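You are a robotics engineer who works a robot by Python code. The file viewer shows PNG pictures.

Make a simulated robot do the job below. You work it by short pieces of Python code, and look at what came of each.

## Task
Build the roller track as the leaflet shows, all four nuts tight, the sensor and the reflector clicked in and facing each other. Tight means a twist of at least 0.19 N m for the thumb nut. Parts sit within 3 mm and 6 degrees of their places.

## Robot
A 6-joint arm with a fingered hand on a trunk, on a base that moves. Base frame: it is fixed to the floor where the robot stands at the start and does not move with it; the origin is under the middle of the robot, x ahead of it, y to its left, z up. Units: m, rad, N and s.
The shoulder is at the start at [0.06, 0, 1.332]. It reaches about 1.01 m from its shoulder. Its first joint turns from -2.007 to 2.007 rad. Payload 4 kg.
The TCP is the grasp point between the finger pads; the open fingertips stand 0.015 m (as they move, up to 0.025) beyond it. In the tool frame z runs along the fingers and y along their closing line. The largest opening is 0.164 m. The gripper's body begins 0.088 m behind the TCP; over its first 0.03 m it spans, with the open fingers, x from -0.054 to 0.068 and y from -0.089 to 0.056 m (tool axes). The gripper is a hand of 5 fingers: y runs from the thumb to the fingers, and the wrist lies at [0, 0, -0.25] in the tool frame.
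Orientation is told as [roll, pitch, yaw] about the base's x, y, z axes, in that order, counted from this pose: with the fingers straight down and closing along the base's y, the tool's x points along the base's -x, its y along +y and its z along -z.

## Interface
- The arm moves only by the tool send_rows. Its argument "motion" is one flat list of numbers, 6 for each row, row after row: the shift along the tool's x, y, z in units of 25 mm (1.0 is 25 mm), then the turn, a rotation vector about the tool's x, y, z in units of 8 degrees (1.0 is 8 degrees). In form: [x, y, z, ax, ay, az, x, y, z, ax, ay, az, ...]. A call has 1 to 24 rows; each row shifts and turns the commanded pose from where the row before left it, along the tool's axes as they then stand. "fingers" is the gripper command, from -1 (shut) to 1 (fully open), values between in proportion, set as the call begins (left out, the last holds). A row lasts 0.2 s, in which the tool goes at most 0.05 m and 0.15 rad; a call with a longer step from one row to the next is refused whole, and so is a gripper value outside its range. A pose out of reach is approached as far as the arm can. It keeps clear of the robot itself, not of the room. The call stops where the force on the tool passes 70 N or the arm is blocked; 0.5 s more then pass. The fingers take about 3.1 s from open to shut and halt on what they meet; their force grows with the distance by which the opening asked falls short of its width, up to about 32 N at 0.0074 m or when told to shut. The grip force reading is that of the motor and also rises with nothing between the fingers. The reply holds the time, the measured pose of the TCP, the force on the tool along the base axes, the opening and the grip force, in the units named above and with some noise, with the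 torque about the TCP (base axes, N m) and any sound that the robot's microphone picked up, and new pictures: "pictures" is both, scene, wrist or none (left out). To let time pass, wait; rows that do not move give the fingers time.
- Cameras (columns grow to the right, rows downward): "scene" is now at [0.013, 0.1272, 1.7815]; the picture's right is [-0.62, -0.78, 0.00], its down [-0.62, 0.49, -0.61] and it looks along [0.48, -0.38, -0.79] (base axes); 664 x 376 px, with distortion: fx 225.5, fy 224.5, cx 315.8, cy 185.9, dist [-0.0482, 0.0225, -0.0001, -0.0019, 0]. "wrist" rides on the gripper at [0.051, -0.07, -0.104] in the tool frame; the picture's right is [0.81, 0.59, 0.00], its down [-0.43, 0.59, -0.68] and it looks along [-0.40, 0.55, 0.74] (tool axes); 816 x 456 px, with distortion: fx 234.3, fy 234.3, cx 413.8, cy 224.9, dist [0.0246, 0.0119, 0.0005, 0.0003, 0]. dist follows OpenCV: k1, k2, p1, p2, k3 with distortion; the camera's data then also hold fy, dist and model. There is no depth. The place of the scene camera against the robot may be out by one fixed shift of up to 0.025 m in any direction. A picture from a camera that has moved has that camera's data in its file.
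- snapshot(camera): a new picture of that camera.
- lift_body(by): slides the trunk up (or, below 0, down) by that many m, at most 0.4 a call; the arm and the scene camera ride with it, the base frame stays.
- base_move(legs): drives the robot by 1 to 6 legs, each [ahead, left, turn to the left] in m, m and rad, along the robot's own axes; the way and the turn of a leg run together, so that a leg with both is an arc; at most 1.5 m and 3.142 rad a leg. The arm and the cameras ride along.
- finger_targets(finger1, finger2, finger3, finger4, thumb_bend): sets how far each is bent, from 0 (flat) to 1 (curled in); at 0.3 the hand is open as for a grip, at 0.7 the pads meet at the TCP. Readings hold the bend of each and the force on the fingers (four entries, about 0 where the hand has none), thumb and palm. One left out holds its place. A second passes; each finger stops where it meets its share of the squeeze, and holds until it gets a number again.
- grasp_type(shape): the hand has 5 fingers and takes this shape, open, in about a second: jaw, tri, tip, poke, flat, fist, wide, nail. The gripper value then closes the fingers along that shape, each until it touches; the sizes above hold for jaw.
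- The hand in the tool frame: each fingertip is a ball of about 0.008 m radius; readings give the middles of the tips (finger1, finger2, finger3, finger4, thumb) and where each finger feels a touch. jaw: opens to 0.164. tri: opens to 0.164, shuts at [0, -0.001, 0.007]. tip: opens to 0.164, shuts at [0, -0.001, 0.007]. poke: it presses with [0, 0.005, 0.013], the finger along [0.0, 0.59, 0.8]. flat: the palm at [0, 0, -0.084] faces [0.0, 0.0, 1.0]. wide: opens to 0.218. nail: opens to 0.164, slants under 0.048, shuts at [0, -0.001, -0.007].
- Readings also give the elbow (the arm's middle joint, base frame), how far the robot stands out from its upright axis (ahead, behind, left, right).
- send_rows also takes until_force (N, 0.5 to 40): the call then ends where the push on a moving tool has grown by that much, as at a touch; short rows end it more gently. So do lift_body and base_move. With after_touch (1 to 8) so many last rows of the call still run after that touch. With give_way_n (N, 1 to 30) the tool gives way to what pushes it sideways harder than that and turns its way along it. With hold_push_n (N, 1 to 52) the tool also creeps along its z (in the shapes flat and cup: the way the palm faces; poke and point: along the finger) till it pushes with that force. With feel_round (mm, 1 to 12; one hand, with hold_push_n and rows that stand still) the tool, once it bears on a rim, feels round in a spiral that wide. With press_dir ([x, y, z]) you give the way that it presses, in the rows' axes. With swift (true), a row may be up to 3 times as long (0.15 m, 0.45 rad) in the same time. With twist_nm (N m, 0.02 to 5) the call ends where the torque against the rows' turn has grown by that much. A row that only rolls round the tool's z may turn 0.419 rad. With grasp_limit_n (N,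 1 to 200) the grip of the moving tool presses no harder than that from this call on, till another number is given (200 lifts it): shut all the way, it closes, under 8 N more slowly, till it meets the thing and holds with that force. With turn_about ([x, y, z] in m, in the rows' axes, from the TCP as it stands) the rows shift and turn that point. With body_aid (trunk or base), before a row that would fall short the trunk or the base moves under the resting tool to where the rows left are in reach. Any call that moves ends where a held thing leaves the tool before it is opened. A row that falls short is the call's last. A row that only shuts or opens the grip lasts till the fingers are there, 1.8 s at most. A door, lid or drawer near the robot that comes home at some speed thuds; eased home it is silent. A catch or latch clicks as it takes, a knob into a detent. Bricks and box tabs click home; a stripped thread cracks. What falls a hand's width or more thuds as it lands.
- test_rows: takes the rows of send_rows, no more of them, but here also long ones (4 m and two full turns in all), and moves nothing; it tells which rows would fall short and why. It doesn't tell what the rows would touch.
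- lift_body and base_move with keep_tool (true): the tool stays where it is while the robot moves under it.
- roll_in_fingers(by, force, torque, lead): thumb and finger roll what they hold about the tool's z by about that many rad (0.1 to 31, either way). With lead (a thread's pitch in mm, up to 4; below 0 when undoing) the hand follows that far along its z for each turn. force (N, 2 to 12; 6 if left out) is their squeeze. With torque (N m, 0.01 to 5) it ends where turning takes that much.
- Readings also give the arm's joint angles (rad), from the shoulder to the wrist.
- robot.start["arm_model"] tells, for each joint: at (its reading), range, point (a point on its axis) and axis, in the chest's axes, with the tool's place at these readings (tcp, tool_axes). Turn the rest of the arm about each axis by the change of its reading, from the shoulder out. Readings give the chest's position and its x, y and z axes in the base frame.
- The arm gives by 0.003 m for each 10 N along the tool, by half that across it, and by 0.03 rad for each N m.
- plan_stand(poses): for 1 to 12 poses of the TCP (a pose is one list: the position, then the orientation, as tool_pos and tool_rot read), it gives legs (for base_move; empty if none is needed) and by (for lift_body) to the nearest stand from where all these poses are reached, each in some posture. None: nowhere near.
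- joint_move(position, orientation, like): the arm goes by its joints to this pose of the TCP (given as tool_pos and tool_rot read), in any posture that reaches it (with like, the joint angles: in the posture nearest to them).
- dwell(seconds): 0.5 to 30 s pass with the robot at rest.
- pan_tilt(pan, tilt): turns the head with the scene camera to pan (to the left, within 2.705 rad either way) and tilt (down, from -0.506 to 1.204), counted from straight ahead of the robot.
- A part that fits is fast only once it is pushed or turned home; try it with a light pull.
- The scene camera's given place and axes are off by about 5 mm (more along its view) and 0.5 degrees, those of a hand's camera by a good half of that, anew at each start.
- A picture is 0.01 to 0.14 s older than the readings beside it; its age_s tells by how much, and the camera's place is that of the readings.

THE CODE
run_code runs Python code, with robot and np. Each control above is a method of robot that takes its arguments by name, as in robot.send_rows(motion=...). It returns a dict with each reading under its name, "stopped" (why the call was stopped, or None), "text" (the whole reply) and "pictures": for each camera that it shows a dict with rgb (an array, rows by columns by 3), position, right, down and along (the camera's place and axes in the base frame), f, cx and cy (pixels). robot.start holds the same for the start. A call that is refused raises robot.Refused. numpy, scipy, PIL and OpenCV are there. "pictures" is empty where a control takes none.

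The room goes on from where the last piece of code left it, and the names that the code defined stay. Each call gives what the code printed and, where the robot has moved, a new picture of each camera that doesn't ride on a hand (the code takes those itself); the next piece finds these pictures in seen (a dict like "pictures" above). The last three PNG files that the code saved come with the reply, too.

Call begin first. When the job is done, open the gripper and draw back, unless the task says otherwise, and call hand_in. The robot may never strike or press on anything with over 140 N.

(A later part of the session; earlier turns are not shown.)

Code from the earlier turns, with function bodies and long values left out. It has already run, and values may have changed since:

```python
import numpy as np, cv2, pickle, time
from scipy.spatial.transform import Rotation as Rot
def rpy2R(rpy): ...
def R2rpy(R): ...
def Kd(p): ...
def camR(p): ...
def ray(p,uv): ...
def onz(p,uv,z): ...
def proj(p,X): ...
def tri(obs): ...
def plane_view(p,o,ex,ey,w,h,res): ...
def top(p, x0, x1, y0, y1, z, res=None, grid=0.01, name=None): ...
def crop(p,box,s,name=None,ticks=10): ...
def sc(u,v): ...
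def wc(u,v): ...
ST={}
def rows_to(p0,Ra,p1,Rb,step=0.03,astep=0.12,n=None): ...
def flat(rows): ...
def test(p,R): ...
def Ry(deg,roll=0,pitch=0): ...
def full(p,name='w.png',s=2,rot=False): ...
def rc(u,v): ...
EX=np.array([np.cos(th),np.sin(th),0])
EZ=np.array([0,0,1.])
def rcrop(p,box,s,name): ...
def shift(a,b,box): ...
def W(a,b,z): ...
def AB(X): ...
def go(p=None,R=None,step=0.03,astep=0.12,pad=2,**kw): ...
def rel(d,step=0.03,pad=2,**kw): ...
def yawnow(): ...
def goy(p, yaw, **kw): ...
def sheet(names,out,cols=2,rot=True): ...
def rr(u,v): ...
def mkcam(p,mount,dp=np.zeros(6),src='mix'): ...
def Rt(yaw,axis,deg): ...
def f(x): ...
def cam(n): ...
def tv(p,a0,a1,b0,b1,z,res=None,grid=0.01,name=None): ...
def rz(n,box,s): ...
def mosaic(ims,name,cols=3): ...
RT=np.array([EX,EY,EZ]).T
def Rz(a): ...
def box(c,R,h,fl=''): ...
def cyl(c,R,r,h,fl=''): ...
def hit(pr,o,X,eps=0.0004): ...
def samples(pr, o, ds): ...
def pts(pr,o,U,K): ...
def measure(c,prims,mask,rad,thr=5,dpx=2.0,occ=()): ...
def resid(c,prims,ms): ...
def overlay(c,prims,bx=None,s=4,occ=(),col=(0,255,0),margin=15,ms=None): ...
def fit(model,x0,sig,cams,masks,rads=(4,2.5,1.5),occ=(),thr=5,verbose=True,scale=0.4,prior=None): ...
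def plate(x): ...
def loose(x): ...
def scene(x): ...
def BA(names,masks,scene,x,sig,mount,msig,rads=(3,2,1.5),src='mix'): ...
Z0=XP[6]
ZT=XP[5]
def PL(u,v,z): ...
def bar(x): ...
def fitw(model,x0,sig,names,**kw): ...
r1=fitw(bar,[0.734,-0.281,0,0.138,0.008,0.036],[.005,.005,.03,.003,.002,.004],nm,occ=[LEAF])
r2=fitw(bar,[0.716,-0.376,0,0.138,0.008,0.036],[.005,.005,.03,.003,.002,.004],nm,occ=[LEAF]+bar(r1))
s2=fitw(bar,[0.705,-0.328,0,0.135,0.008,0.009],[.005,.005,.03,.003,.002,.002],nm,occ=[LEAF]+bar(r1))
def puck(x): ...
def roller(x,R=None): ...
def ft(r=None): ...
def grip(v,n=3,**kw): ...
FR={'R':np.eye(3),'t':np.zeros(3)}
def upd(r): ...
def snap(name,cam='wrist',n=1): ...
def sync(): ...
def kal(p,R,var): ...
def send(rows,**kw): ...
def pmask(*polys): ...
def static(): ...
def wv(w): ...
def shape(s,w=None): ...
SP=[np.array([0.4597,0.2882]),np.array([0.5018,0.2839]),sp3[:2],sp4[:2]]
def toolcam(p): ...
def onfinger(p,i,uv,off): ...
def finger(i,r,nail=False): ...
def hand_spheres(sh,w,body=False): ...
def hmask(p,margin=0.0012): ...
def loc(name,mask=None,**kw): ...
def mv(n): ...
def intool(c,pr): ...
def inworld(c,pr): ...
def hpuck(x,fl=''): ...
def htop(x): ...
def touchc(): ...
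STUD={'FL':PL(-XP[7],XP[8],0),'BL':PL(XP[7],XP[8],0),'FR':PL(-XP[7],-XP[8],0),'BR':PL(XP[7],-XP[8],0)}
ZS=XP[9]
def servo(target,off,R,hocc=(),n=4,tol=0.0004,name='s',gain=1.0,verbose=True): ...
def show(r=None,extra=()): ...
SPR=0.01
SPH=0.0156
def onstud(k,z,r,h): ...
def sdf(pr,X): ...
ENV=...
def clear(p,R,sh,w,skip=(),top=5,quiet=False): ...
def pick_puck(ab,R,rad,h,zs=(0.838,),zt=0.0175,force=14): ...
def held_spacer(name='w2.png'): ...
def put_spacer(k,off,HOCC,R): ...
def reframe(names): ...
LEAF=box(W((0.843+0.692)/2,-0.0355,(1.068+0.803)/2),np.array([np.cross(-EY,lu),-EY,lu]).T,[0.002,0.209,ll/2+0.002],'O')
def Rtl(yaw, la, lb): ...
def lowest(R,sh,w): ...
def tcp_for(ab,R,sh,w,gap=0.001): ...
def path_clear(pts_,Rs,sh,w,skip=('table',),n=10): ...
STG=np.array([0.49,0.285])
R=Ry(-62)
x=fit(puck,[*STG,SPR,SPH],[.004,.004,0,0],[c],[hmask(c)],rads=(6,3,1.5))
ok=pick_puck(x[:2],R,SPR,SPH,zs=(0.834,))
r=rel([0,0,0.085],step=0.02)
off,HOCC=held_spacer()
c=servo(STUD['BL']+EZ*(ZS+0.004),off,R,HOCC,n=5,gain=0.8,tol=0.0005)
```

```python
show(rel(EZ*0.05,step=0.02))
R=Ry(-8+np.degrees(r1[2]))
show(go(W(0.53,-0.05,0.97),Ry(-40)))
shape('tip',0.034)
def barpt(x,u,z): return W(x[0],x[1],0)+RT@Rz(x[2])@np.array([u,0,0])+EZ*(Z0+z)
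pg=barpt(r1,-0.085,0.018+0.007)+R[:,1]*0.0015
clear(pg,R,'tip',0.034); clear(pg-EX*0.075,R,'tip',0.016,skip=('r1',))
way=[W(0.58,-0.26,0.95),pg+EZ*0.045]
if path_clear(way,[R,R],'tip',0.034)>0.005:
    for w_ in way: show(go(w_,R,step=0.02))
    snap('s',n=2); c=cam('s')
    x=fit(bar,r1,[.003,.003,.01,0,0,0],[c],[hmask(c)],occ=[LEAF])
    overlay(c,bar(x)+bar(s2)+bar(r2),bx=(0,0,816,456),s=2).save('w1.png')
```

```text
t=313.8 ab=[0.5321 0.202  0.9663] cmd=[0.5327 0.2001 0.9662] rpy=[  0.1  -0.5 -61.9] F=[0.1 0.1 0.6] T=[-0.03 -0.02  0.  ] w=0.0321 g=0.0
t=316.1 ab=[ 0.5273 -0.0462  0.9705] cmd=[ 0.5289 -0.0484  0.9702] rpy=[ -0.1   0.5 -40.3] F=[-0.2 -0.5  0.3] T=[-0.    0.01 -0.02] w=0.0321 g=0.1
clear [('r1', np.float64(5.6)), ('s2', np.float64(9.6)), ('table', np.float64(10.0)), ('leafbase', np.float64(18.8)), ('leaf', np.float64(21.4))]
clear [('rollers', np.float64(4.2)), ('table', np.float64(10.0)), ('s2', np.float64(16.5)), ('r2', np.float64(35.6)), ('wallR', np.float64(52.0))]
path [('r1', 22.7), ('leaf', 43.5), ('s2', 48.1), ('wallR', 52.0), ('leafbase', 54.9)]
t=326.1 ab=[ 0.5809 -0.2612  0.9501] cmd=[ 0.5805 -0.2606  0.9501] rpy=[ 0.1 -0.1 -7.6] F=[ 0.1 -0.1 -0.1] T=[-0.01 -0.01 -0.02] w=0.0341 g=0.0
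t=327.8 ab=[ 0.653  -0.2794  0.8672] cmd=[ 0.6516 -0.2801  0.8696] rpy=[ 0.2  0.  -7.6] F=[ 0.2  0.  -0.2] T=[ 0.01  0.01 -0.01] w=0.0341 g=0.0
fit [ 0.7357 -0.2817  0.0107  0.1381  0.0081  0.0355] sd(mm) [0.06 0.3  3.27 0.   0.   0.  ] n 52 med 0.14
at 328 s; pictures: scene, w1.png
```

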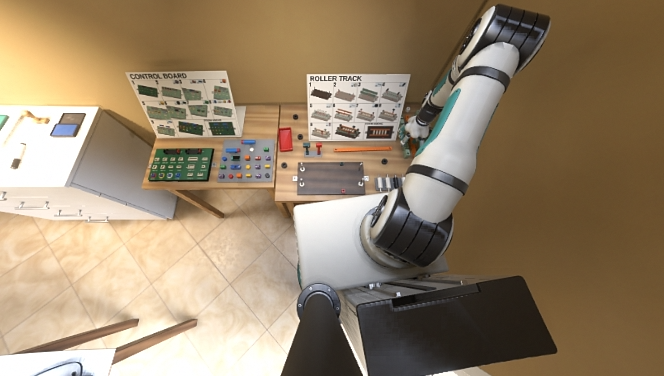

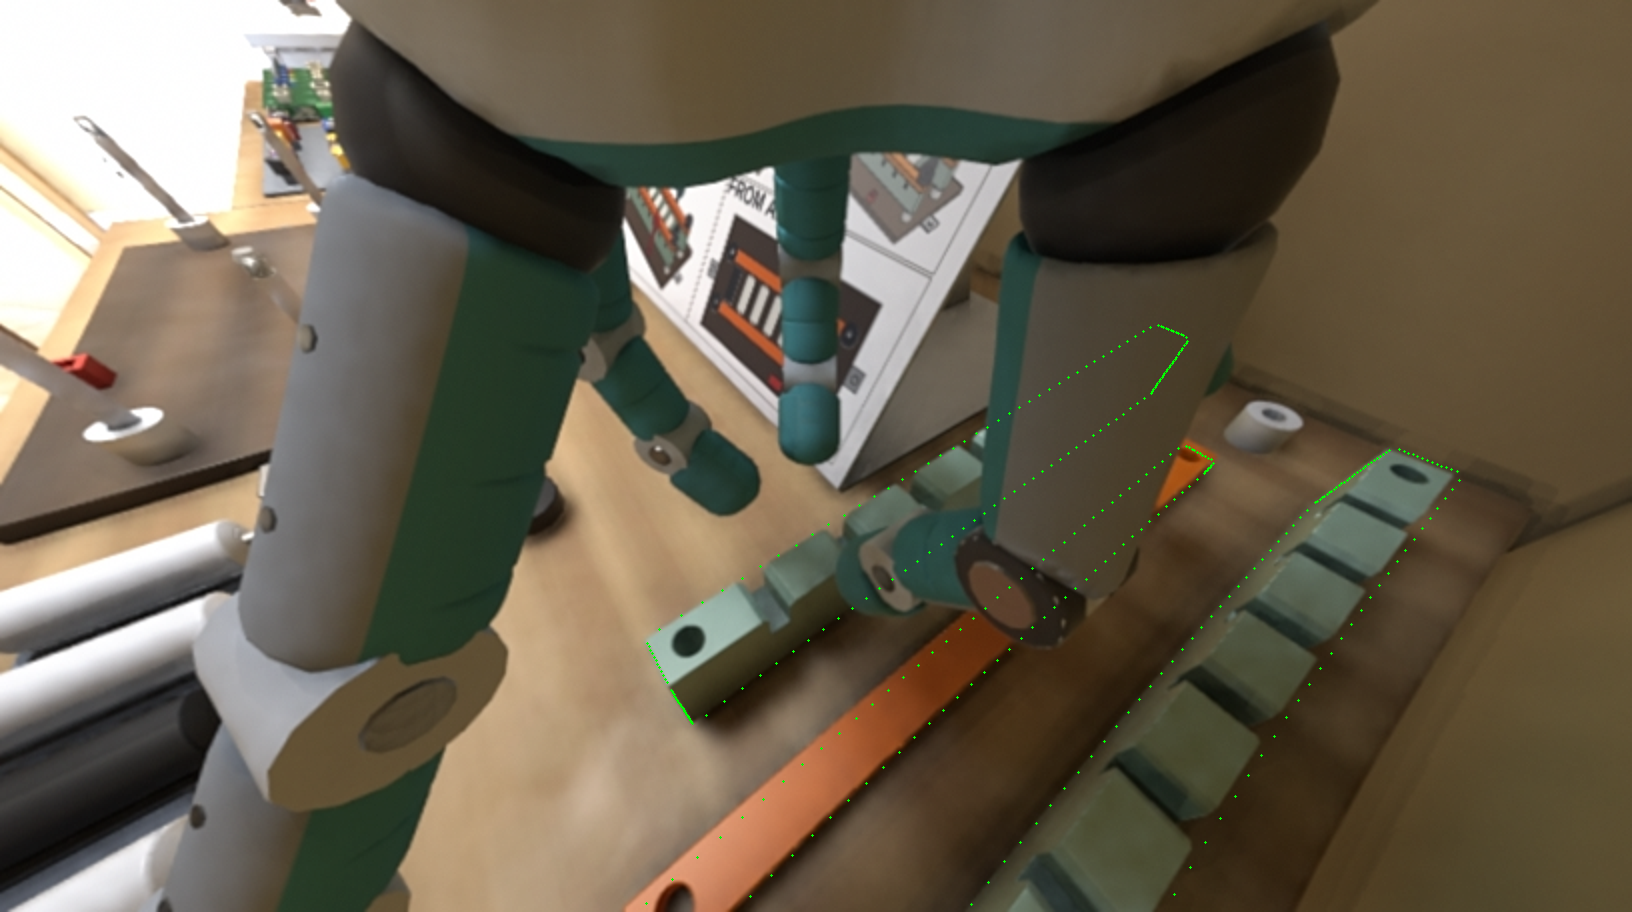

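```python
pg=barpt(x,-0.085,0.020+0.007)+R[:,1]*0.0015
r=go(pg,R,step=0.005,until_force=3); show(r)
if not r['stopped']:
    r=grip(-1,n=6,grasp_limit_n=14); show(r,['finger forces','touch'])
    snap('s0',n=2)
    show(rel(EZ*0.001))
    r=rel(-EX*0.07,step=0.005,until_force=6); show(r,['finger forces','touch'])
    snap('s',n=2); c=cam('s')
    x1=fit(bar,r1+[-0.07,0,0,0,0,0],[.003,.003,.01,0,0,0],[c],[hmask(c)],occ=[LEAF])
    overlay(c,bar(x1)+bar(s2)+bar(r2),bx=(0,0,816,456),s=2).save('w1.png')
```

```text
t=330.3 ab=[ 0.6507 -0.2803  0.8294] cmd=[ 0.6507 -0.2809  0.8284] rpy=[ 0.2 -0.1 -7.6] F=[ 0.1 -0.3  0. ] T=[-0.    0.03  0.01] w=0.0341 g=0.0
t=332.4 ab=[ 0.6506 -0.2802  0.8291] cmd=[ 0.6507 -0.2809  0.8284] rpy=[ 0.2  0.  -7.6] F=[-0.1  0.1  0.2] T=[ 0.    0.   -0.04] w=0.0150 g=14.0 | finger forces: [0.0, 6.9, 6.5, 0.1, 13.5, 0.0] | touch: [None, [0.0082, 0.0073, 0.0072], [-0.0082, 0.0071, 0.0063], None, [0.0007, -0.0085, 0.0061]]
t=333.1 ab=[ 0.6497 -0.2825  0.8296] cmd=[ 0.6505 -0.2813  0.8294] rpy=[ 0.2  0.  -7.6] F=[ 0.1  0.4 -0.1] T=[ 0.    0.   -0.03] w=0.0151 g=14.0
t=336.5 ab=[ 0.5818 -0.2811  0.829 ] cmd=[ 0.5808 -0.2813  0.8293] rpy=[ 0.1  0.  -7.6] F=[ 0.3 -0.1 -0.1] T=[-0.02  0.03  0.01] w=0.0153 g=13.2 | finger forces: [0.3, 7.6, 7.5, 0.0, 15.1, 0.1] | touch: [None, [0.0095, 0.0072, 0.0059], [-0.0094, 0.0072, 0.0055], None, [-0.0002, -0.0085, 0.0065]]
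fit [ 0.6668 -0.2828 -0.0059  0.1381  0.0081  0.0355] sd(mm) [0.05 0.41 3.94 0.   0.   0.  ] n 46 med 0.11
at 337 s; pictures: scene, w1.png
```

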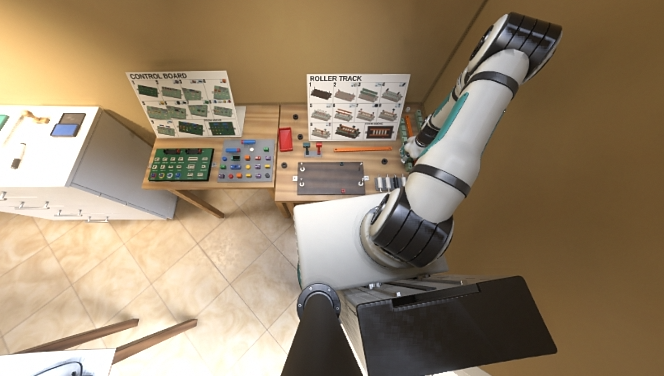

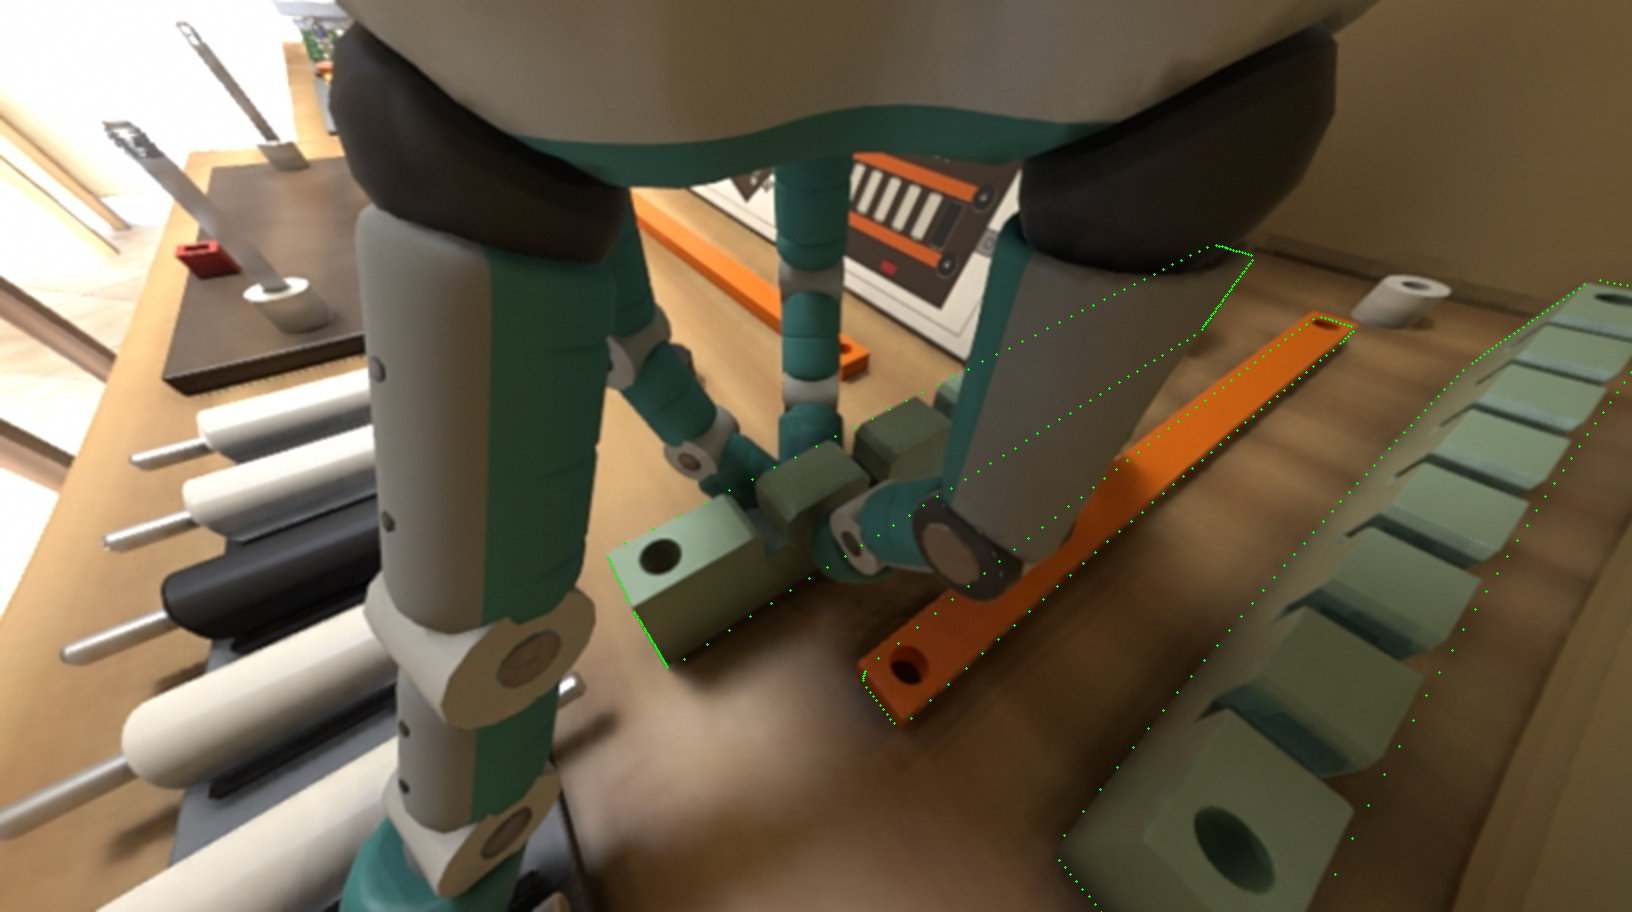

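```python
ft()
r=grip(wv(0.036),n=5); show(r)
show(rel(EZ*0.05,step=0.008))
snap('k0',n=2)
show(go(W(0.56,-0.24,0.96),Ry(-40))); 
shape('wide'); show(go(W(0.56,-0.25,0.96),Ry(-62))); snap('k1',n=3)
show(go(W(0.58,-0.26,0.97),Ry(-100))); snap('k2',n=3)
r1=fitw(bar,x1,[.005,.005,.03,0,0,0],['k1','k2'],occ=[LEAF]); ENV['r1']=bar(r1)
r2=fitw(bar,r2,[.005,.005,.03,0,0,0],['k1','k2'],occ=[LEAF]+bar(r1)); ENV['r2']=bar(r2)
s2[4]=0.008; s2=fitw(bar,s2,[.005,.005,.03,0,0,0],['k1','k2'],occ=[LEAF]+bar(r1)); ENV['s2']=bar(s2)
sp4=fitw(puck,[*SP[3],0.01,0.0156],[.005,.005,0,0],['k1','k2','d1'],rads=(2.5,1.5)); SP[3]=sp4[:2]
res=[]
for yaw in range(-112,-84,4):
  for la in(-11,-13,-15):
   for lb in(-3,0,3,6,9):
    R_=Rtl(yaw,la,lb); p=tcp_for(SP[3],R_,'jaw',0.028)
    o=clear(p,R_,'jaw',0.028,skip=('table',),quiet=True,top=4); res.append((o[0][1],yaw,la,lb,[(k,round(float(v)*1000,1)) for k,v in o]))
for q in sorted(res,reverse=True)[:8]: print(q[1:])
mosaic([overlay(cam(n),bar(r1)+bar(r2)+bar(s2)+puck(sp4),s=900,occ=[LEAF]) for n in['k1','k2']],'w1.png',2)
```

```text
tip w 0.0153 bend [0.21, 0.67, 0.67, 0.27, 0.67] [[93.7, -30.7, 3.9], [8.4, 12.6, 6.2], [-9.2, 12.0, 6.2], [-88.7, -28.3, 5.4], [0.0, -13.7, 5.5]]
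t=338.9 ab=[ 0.5818 -0.281   0.829 ] cmd=[ 0.5808 -0.2813  0.8293] rpy=[ 0.2 -0.1 -7.6] F=[ 0.1  0.1 -0.3] T=[0.01 0.01 0.04] w=0.0356 g=0.0
t=340.8 ab=[ 0.5818 -0.2801  0.8791] cmd=[ 0.581  -0.281   0.8793] rpy=[ 0.2 -0.1 -7.6] F=[-0.1 -0.4 -0. ] T=[0.01 0.05 0.02] w=0.0356 g=0.1
t=342.4 ab=[ 0.5605 -0.2397  0.9598] cmd=[ 0.5602 -0.2399  0.9599] rpy=[ -0.3   0.1 -39.9] F=[-0.4  0.4  0.2] T=[0.03 0.02 0.04] w=0.0356 g=0.1
t=344.9 ab=[ 0.5603 -0.2492  0.9605] cmd=[ 0.5601 -0.2498  0.9601] rpy=[  0.1  -0.1 -62. ] F=[-0.1 -0.1 -0.1] T=[0.05 0.04 0.02] w=0.2173 g=0.1
t=346.5 ab=[ 0.579  -0.2589  0.9692] cmd=[ 0.5797 -0.2597  0.9698] rpy=[  -0.1   -0.1 -100. ] F=[ 0.   0.5 -0.2] T=[ 0.04 -0.    0.  ] w=0.2173 g=0.0
fit [ 0.6669 -0.281   0.001   0.1381  0.0081  0.0355] sd(mm) [0.12 0.07 0.77 0.   0.   0.  ] n 225 med 0.22
fit [ 0.7177 -0.3758  0.0135  0.1379  0.0084  0.0354] sd(mm) [0.23 0.12 1.25 0.   0.   0.  ] n 215 med 0.28
fit [ 0.703  -0.3256  0.0125  0.1342  0.008   0.0092] sd(mm) [0.22 0.11 1.26 0.   0.   0.  ] n 188 med 0.31
fit [ 0.882  -0.3338  0.01    0.0156] sd(mm) [0.51 0.29 0.   0.  ] n 60 med 0.25
(-92, -15, 9, [('wallB', 3.2), ('r2', 3.6), ('leaf', 4.7), ('s2', 4.9)])
(-92, -15, 6, [('r2', 2.9), ('wallB', 3.1), ('s2', 5.0), ('leaf', 17.0)])
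(-92, -15, 3, [('r2', 2.5), ('wallB', 2.9), ('s2', 5.2), ('wallR', 26.4)])
(-92, -15, 0, [('r2', 1.8), ('wallB', 2.7), ('s2', 5.4), ('wallR', 24.1)])
(-96, -13, 9, [('r2', 1.6), ('leaf', 2.7), ('wallB', 3.3), ('s2', 4.8)])
(-88, -15, 9, [('wallB', 1.4), ('leaf', 4.7), ('r2', 6.4), ('s2', 6.5)])
(-96, -11, 9, [('wallB', 1.3), ('leaf', 1.5), ('r2', 2.5), ('s2', 5.8)])
(-92, -15, -3, [('r2', 1.3), ('wallB', 2.5), ('s2', 5.6), ('wallR', 21.9)])
at 347 s; pictures: scene, w1.png
```

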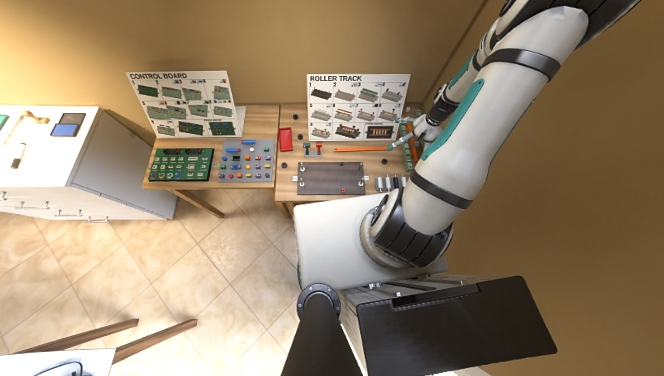

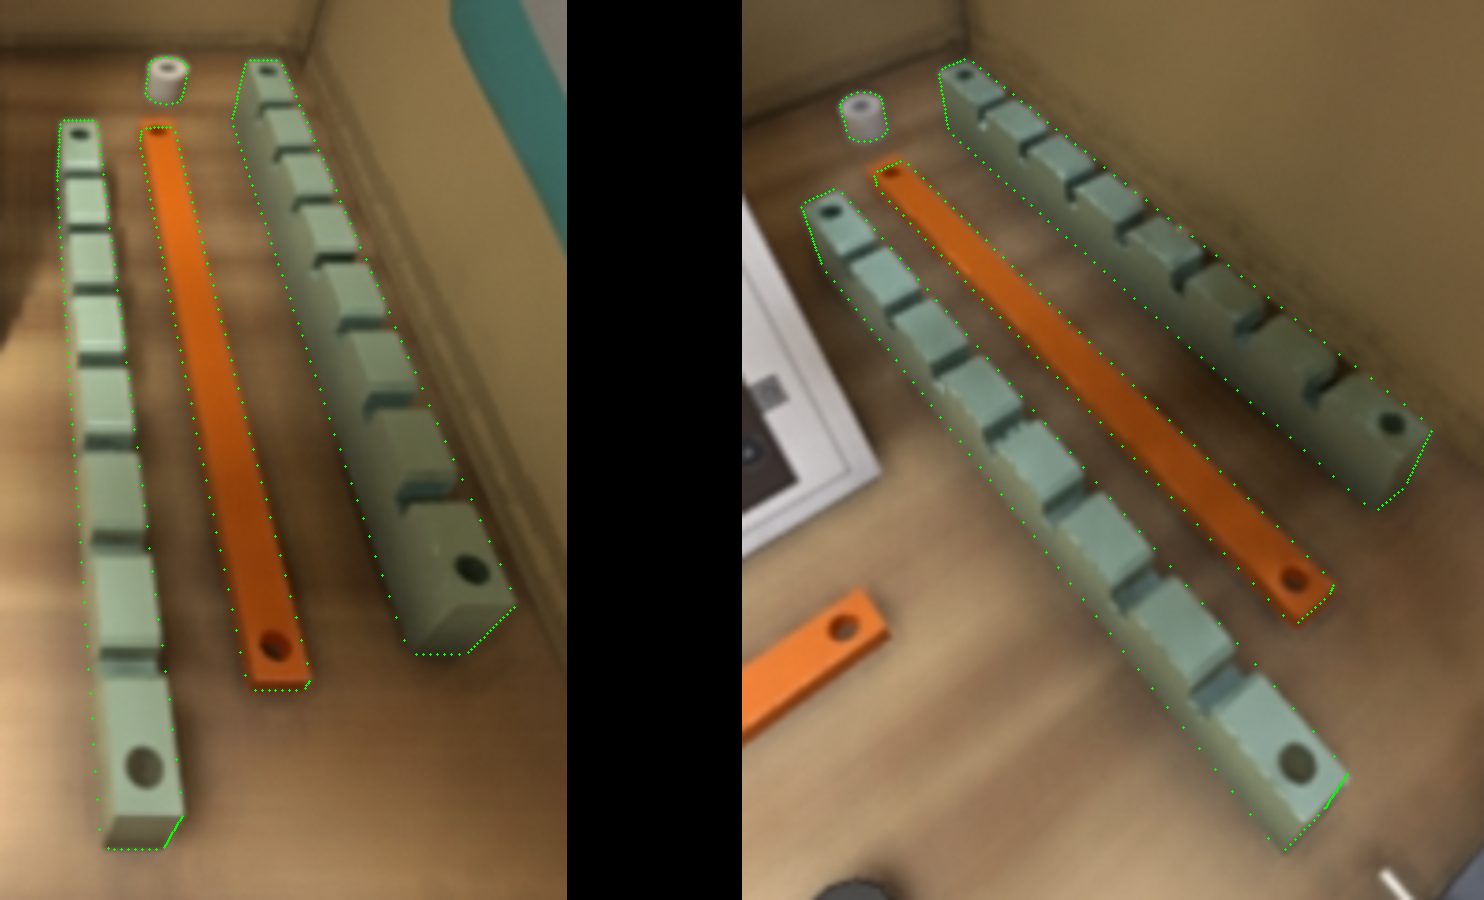

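```python
s2[3]=0.138; s2[0]+=0.0038; ENV['s2']=bar(s2)
shape('jaw',0.028)
R=Rtl(-92,-15,1); pg=tcp_for(SP[3],R,'jaw',0.028,gap=0.001); print(AB(pg)); clear(pg,R,'jaw',0.028)
way=[W(0.62,-0.333,0.90),W(0.85,-0.333,0.88),pg+EZ*0.028-EX*0.001]
test(FR['R'].T@(pg-FR['t']),R)
if path_clear(way,[R]*3,'jaw',0.028)>0.002:
    for i,w_ in enumerate(way):
        r=go(w_,R,step=0.015 if i<2 else 0.005,**({} if i==0 else dict(until_force=4))); show(r,['elbow'])
        if r['stopped']: break
    snap('s',n=2); c=cam('s')
    x=fit(puck,[*SP[3],0.01,0.0156],[.002,.002,0,0],[c],[hmask(c)],thr=3)
    print('cam TP - cmd',AB(c['TP']-ST['cp']))
    overlay(c,puck(x)+bar(s2)+bar(r2)+bar(r1),bx=(250,130,600,456),s=3.5).save('w1.png')
```

```text
[ 0.8802 -0.3337  0.8223]
clear [('table', np.float64(1.0)), ('s2', np.float64(1.6)), ('r2', np.float64(2.1)), ('wallB', np.float64(2.8)), ('wallR', np.float64(24.8))]
every row is in reach
fingertips at the last pose, as now bent (base frame): [[0.821, -0.436, 0.815], [0.845, -0.443, 0.82], [0.843, -0.469, 0.823], [0.82, -0.476, 0.817], [0.805, -0.455, 0.811]]
path [('wallB', 3.8), ('r2', 13.9), ('s2', 23.8), ('wallR', 24.8), ('leaf', 24.9)]
t=355.4 ab=[ 0.619  -0.3331  0.8995] cmd=[ 0.6197 -0.333   0.8999] rpy=[ 14.5  -2.6 -92.3] F=[ 0.2 -0.1 -0.2] T=[0.05 0.01 0.02] w=0.0278 g=0.0 | elbow: [0.38, -0.2789, 1.5104]
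t=365.3 ab=[ 0.8507 -0.332   0.8804] cmd=[ 0.8503 -0.3326  0.8802] rpy=[ 15.   -2.6 -92.5] F=[-0.  -0.   0.2] T=[-0.03 -0.01  0.  ] w=0.0278 g=0.1 | elbow: [0.463, -0.2536, 1.3699]
t=367.6 ab=[ 0.8781 -0.3343  0.8497] cmd=[ 0.8789 -0.3339  0.8501] rpy=[ 15.   -2.6 -92.5] F=[ 0.2 -0.3  0.2] T=[0.01 0.03 0.  ] w=0.0278 g=0.0 | elbow: [0.4637, -0.2488, 1.2985]
fit [ 0.8805 -0.333   0.01    0.0156] sd(mm) [0.13 0.1  0.   0.  ] n 38 med 0.12
cam TP - cmd [ 0.     -0.0001  0.0001]
at 368 s; pictures: scene, w1.png
```

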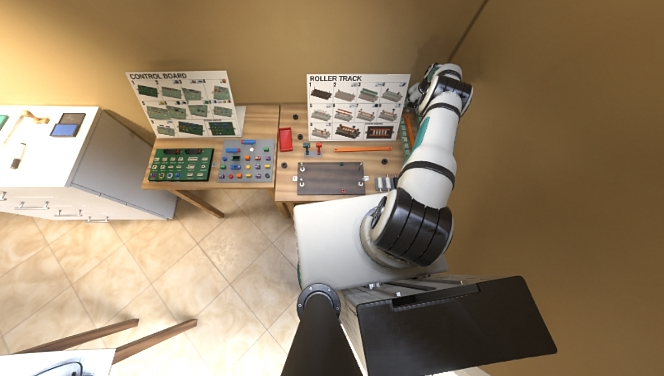

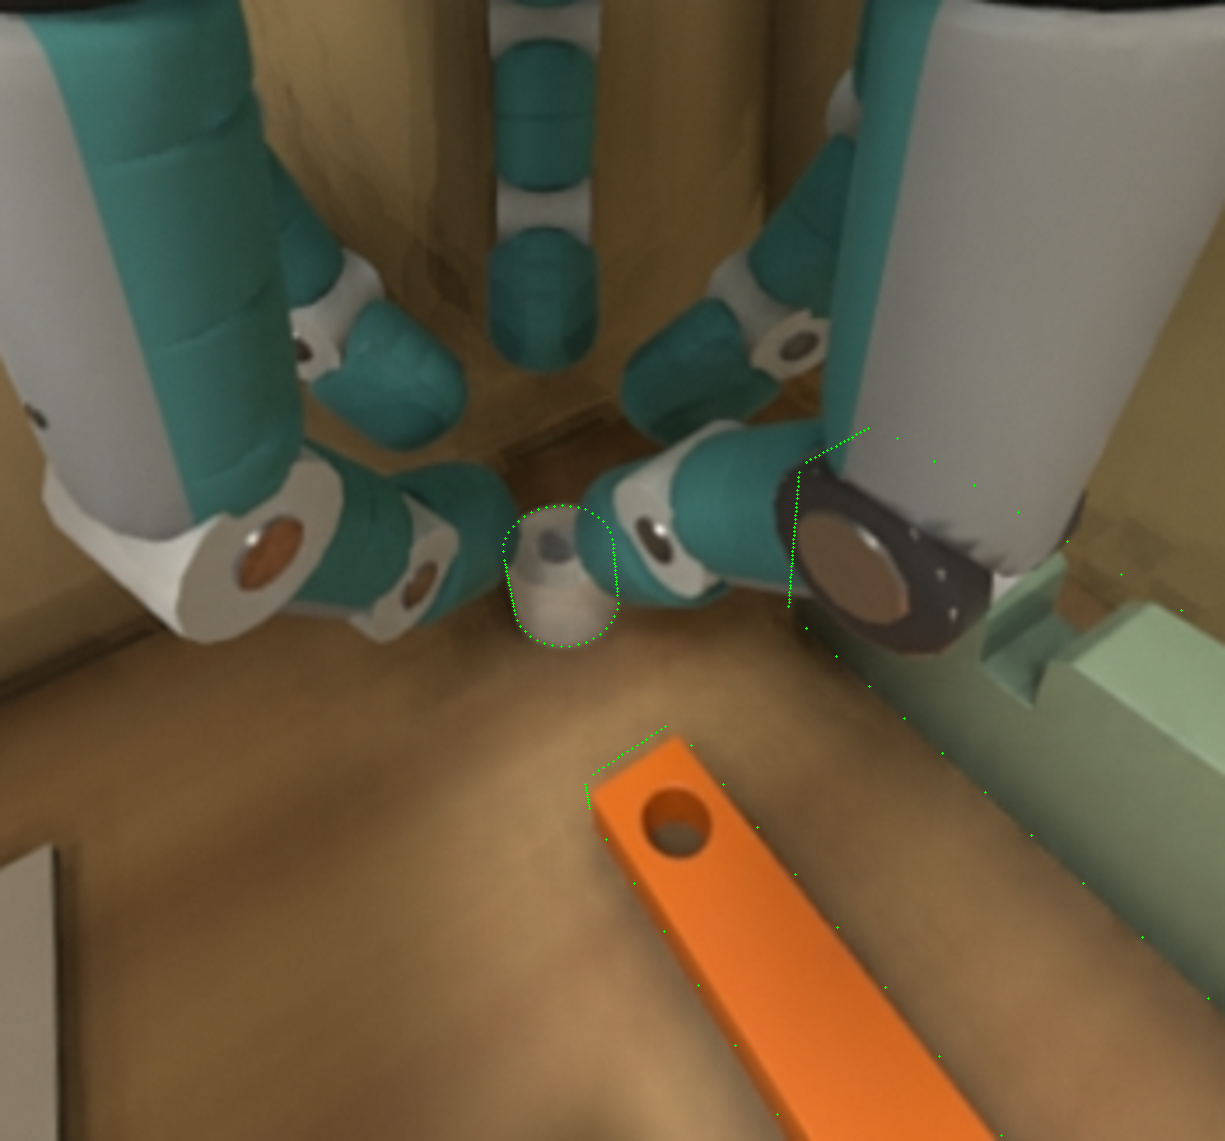

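```python
ST['cp']=c['TP'].copy()
pg=tcp_for(x[:2]-[0.0005,0],R,'jaw',0.028,gap=0.0003)
show(go(pg,R,step=0.003,until_force=2),['touch'])
p=snap('s',n=2); c=cam('s'); x=fit(puck,x,[.002,.002,0,0],[c],[hmask(c)],thr=3); hp=intool(c,puck(x))[0][1]; print(hp)
im1=overlay(c,puck(x),bx=(340,190,470,320),s=4.5); ims=[im1]
if hp[2]<0.0135 and np.hypot(*hp[:2])<0.005:
    r=grip(-1,n=8,grasp_limit_n=5); show(r,['finger forces','touch'])
    snap('s',n=2); ims.append(rz('s',(340,190,470,320),4.5))
    r=rel(EZ*0.02-EX*0.001,step=0.004); show(r,['finger forces','touch'])
    snap('s',n=2); ims.append(rz('s',(340,190,470,320),4.5))
mosaic(ims,'w1.png')
```

```text
t=370.6 ab=[ 0.8788 -0.3325  0.8233] cmd=[ 0.8783 -0.3328  0.822 ] rpy=[ 15.   -2.5 -92. ] F=[ 0.   0.3 -0. ] T=[ 0.   -0.01 -0.03] w=0.0278 g=0.0
fit [ 0.8801 -0.3326  0.01    0.0156] sd(mm) [0.13 0.09 0.   0.  ] n 39 med 0.09
[ 0.0002 -0.0028  0.0143]
at 371 s; pictures: scene, w1.png
```

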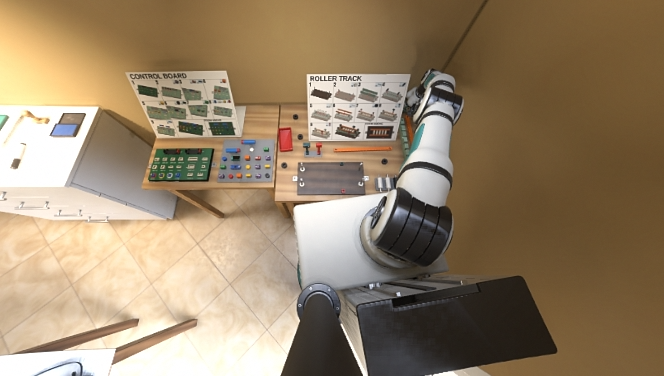

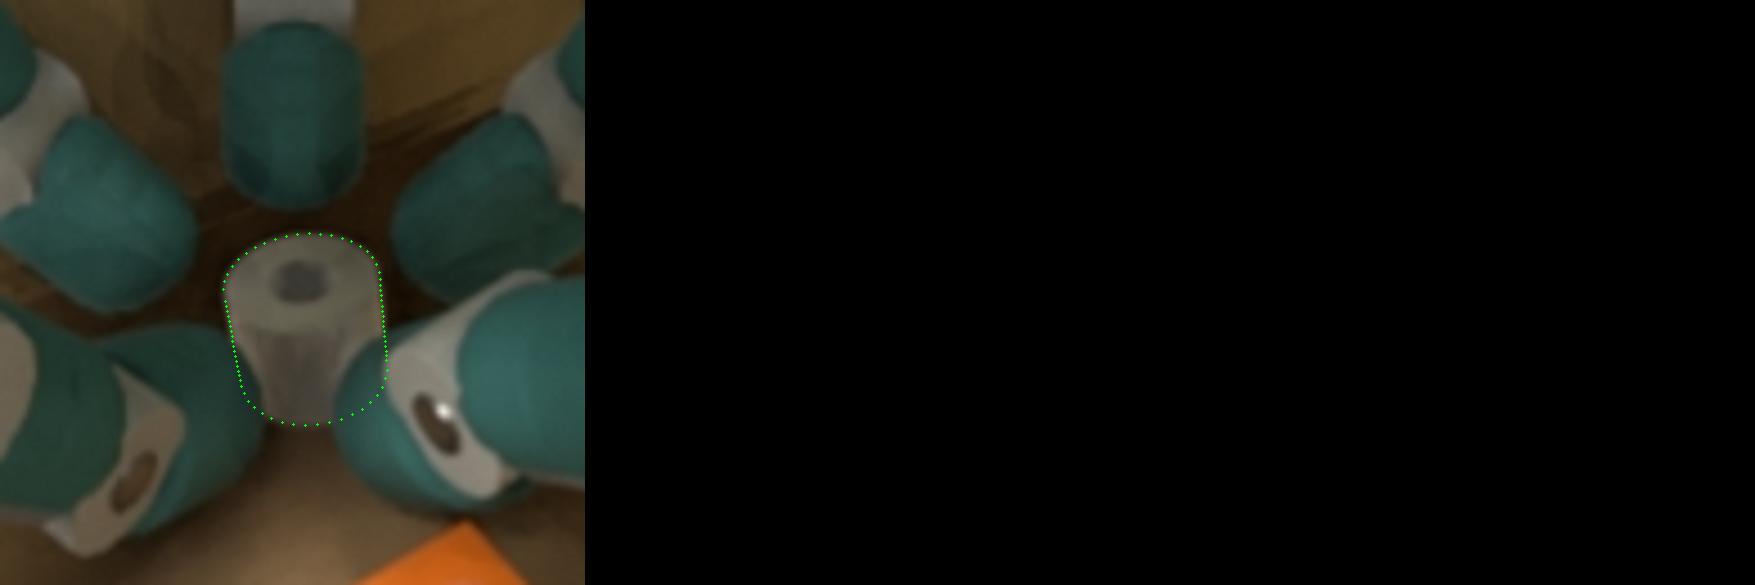

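```python
show(rel(-EZ*0.004,step=0.001,until_force=2),['touch'])
r=grip(wv(0.0235),n=4); show(r,['touch'])
show(rel(-EZ*0.002,step=0.001,until_force=2),['touch'])
p=snap('s',n=2); c=cam('s'); x=fit(puck,x,[.002,.002,0,0],[c],[hmask(c)],thr=3); hp=intool(c,puck(x))[0][1]; print(hp)
ims=[overlay(c,puck(x),bx=(340,190,470,320),s=4.5)]
if hp[2]<0.0135 and np.hypot(*hp[:2])<0.005:
    r=grip(-1,n=8,grasp_limit_n=5); show(r,['finger forces','touch'])
    snap('s',n=2); ims.append(rz('s',(340,190,470,320),4.5))
    r=rel(EZ*0.02-EX*0.001,step=0.004); show(r,['finger forces','touch'])
    snap('s',n=2); ims.append(rz('s',(340,190,470,320),4.5))
mosaic(ims,'w1.png')
```

```text
t=372.2 ab=[ 0.8771 -0.3318  0.8222] cmd=[ 0.8771 -0.3318  0.8222] rpy=[ 14.8  -2.5 -92. ] F=[ 0.1 -0.1 -0.2] T=[ 0.    0.04 -0.04] w=0.0287 g=0.1 STOP: stopped in row 5: the force on the tool changed by as much as was asked
t=373.9 ab=[ 0.8771 -0.3319  0.8223] cmd=[ 0.8771 -0.3318  0.8222] rpy=[ 15.   -2.5 -92. ] F=[0.1 0.2 0.4] T=[-0.02 -0.    0.01] w=0.0240 g=0.0
t=375.1 ab=[ 0.878  -0.3327  0.822 ] cmd=[ 0.878  -0.3327  0.822 ] rpy=[ 15.   -2.5 -92. ] F=[-0.1 -0.8  0.3] T=[-0.    0.01 -0.02] w=0.0234 g=0.0 STOP: stopped in row 4: the force on the tool changed by as much as was asked
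fit [ 0.8788 -0.3334  0.01    0.0156] sd(mm) [0.19 0.14 0.   0.  ] n 24 med 0.15
[-0.0001 -0.0028  0.0125]
t=377.1 ab=[ 0.878  -0.3327  0.8221] cmd=[ 0.878  -0.3327  0.822 ] rpy=[ 15.   -2.5 -92. ] F=[0.1 0.1 0.1] T=[ 0.03 -0.03 -0.01] w=0.0151 g=5.1 | finger forces: [4.6, 4.2, 5.0, 4.4, 4.8, 0.0] | touch: [[0.0106, -0.0024, 0.0075], [0.0064, 0.0089, 0.0077], [-0.0047, 0.009, 0.007], [-0.0073, -0.0043, 0.0066], [0.0001, -0.0088, 0.0074]]
t=379.0 ab=[ 0.8758 -0.3354  0.8421] cmd=[ 0.8764 -0.3341  0.8421] rpy=[ 15.   -2.5 -92. ] F=[ 0.   0.5 -0. ] T=[ 0.02 -0.02  0.02] w=0.0152 g=5.6 | finger forces: [4.4, 4.6, 4.8, 4.2, 4.9, 0.1] | touch: [[0.0097, -0.0032, 0.0073], [0.0052, 0.0093, 0.0064], [-0.0051, 0.0092, 0.0076], [-0.008, -0.0039, 0.0068], [-0.0001, -0.0095, 0.0082]]
at 379 s; pictures: scene, w1.png
```

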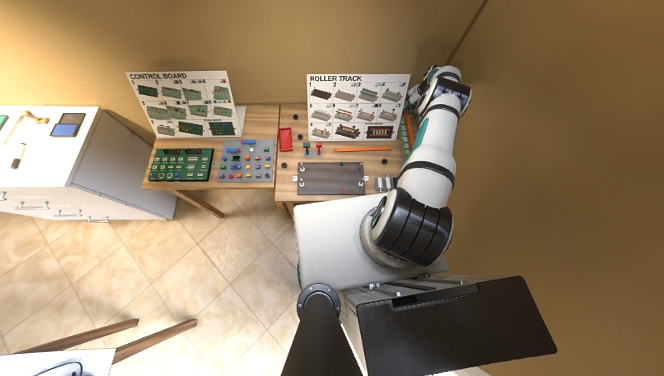

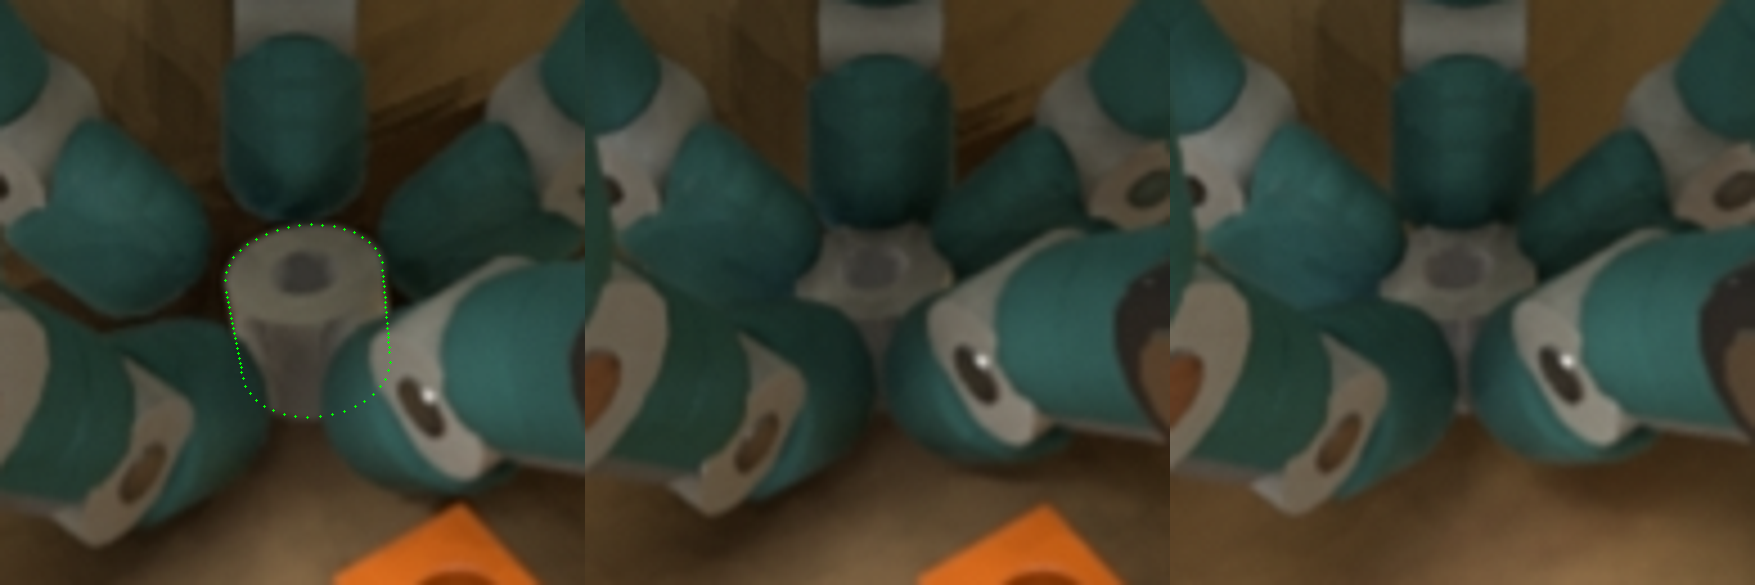

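```python
STG=np.array([0.525,0.09])
pd=tcp_for(STG,R,'jaw',0.029,gap=0.0)+EZ*(ZT-Z0)
way=[W(0.872,-0.334,0.865),W(0.85,-0.334,0.878),W(0.62,-0.333,0.89),W(0.57,-0.22,0.93),W(0.525,0.09,0.93),pd+EZ*0.012]
if path_clear(way,[R]*6,'jaw',0.016)>0.002:
    for w_ in way:
        r=go(w_,R,step=0.015); show(r)
        if r['stopped']: break
    if not r['stopped']:
        r=rel(-EZ*0.016,step=0.0015,until_force=2); show(r,['touch'])
snap('s',n=2); rz('s',(300,150,516,350),4.5).save('w1.png')
```

```text
path [('wallB', 9.4), ('r2', 10.3), ('plate', 13.7), ('s2', 21.3), ('leaf', 25.4)]
t=380.0 ab=[ 0.8716 -0.3333  0.8643] cmd=[ 0.8719 -0.3338  0.8648] rpy=[ 14.9  -2.5 -92.5] F=[-0.2  0.4 -0. ] T=[-0.02 -0.01 -0.02] w=0.0152 g=4.8
t=381.1 ab=[ 0.8504 -0.3325  0.8774] cmd=[ 0.8501 -0.3336  0.8778] rpy=[ 14.8  -2.5 -92.3] F=[ 0.2 -0.2  0.1] T=[ 0.02  0.01 -0.04] w=0.0152 g=5.2
t=384.8 ab=[ 0.6229 -0.3331  0.8902] cmd=[ 0.6211 -0.333   0.8901] rpy=[ 14.9  -2.5 -92.3] F=[-0.6  0.4  0.2] T=[0.01 0.01 0.01] w=0.0152 g=4.5
t=387.7 ab=[ 0.5714 -0.221   0.9287] cmd=[ 0.5705 -0.2203  0.9296] rpy=[ 14.8  -2.5 -92.3] F=[-0.2  0.3  0.2] T=[ 0.01 -0.03  0.04] w=0.0153 g=5.1
  big pose error [ 0.0022 -0.2411  0.0029]
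t=389.3 ab=[ 0.5607 -0.1485  0.9329] cmd=[ 0.5607 -0.1485  0.9329] rpy=[ 14.3  -1.7 -92.2] F=[0.2 0.6 0.8] T=[ 0.   -0.03 -0.03] w=0.0152 g=5.2 | out of reach, approached as far as the arm can: row 6 (row 6: joint 6 at its end (1 is at the shoulder); short by 0.018 m and 0.017 rad)
  big pose error [ 0.0049 -0.2166  0.0809]
t=390.1 ab=[ 0.5582 -0.1237  0.9227] cmd=[ 0.5582 -0.1237  0.9227] rpy=[ 14.   -0.4 -92.2] F=[ 1.2  0.2 -0.2] T=[-0.01  0.02  0.  ] w=0.0152 g=5.2 | out of reach, approached as far as the arm can: row 3 (row 3: joint 6 at its end (1 is at the shoulder); short by 0.017 m and 0.017 rad)
t=393.3 ab=[ 0.5595 -0.1231  0.907 ] cmd=[ 0.5588 -0.1234  0.9069] rpy=[ 13.8   0.2 -92.1] F=[-0.   0.2 -0. ] T=[ 0.02 -0.01  0.  ] w=0.0155 g=5.0 | touch: [[0.0107, -0.0019, 0.0073], [0.0053, 0.0095, 0.0066], [-0.0044, 0.009, 0.0064], [-0.0085, -0.0041, 0.0065], [-0.0001, -0.0092, 0.0083]]
at 393 s; pictures: scene, w1.png
```

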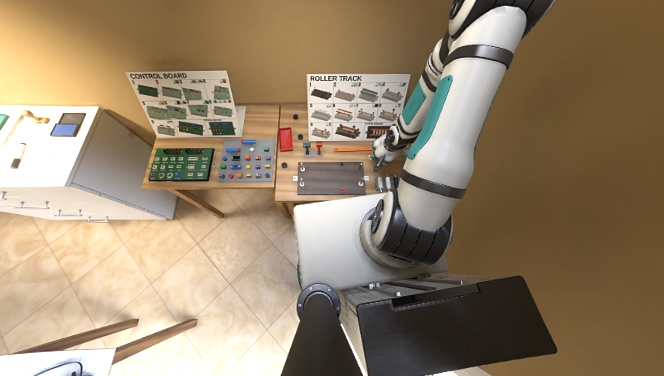

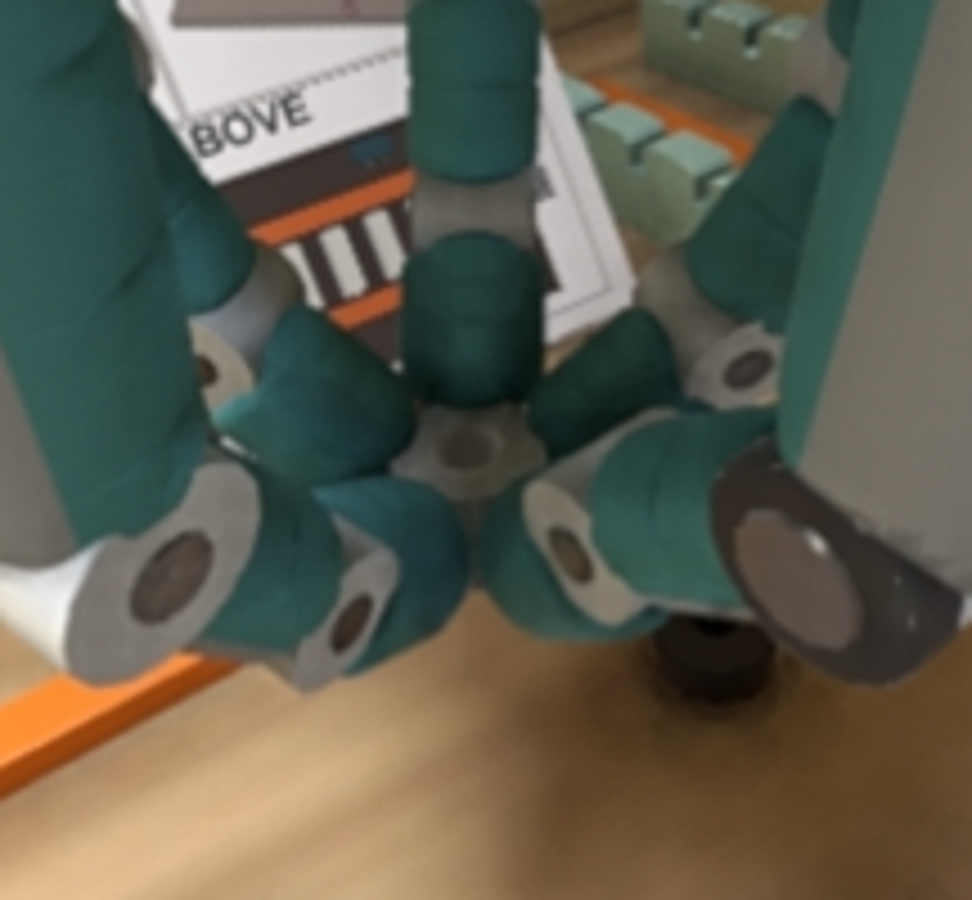

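```python
print(ST['r']['joint angles'])
_send0=send
def send(rows,**kw):
    r=None
    for i in range(0,len(rows),24):
        r=_send0(rows[i:i+24],**kw)
        o=[k for k in r if k.startswith('out of reach')]
        if o and not r['stopped']: r['stopped']='OUT OF REACH'; sync()
        if r['stopped']: break
    return r
def testp(pts_,Rs,n=6):
    rows=[];p=ST['cp'];Ra=ST['cR']
    n=min(n,24//len(pts_))
    for q,Rb in zip(pts_,Rs): rows+=rows_to(p,Ra,q,Rb,n=n); p=q;Ra=Rb
    r=robot.test_rows(motion=flat(rows)); t=r['text'].split('fingertips at')[0].strip(); print(t); return t.startswith('every row is in reach')
R_held=R.copy()
testp([W(0.56,-0.13,0.93),W(0.525,0.09,0.93)],[Ry(-92),Ry(-92)])
R2=Rot.from_rotvec(EZ*np.radians(60)).as_matrix()@R_held
testp([W(0.56,-0.13,0.93),W(0.525,0.09,0.93),W(0.525,0.09,0.93),W(0.525,0.09,0.83)],[Ry(-92),Ry(-32),R2,R2])
```

```text
[0.442, 0.792, 0.0, 2.299, 2.632, 0.197, -3.032]
would fall short: row 4, 5, 6, 9, 10, 11, 12 (row 4: the arm can't take that pose from this posture; short by 0.003 m and 0.035 rad; another posture of the arm reaches the last pose; with body_aid the robot looks for a place from which the rows are in reach)
would fall short: row 4, 5, 6, 7, 16, 17, 18, 19, 20, 21, 22, 23, 24 (row 4: the arm can't take that pose from this posture; short by 0.006 m and 0.052 rad; another posture of the arm reaches the last pose; with body_aid the robot looks for a place from which the rows are in reach)
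at 393 s; pictures: scene
```

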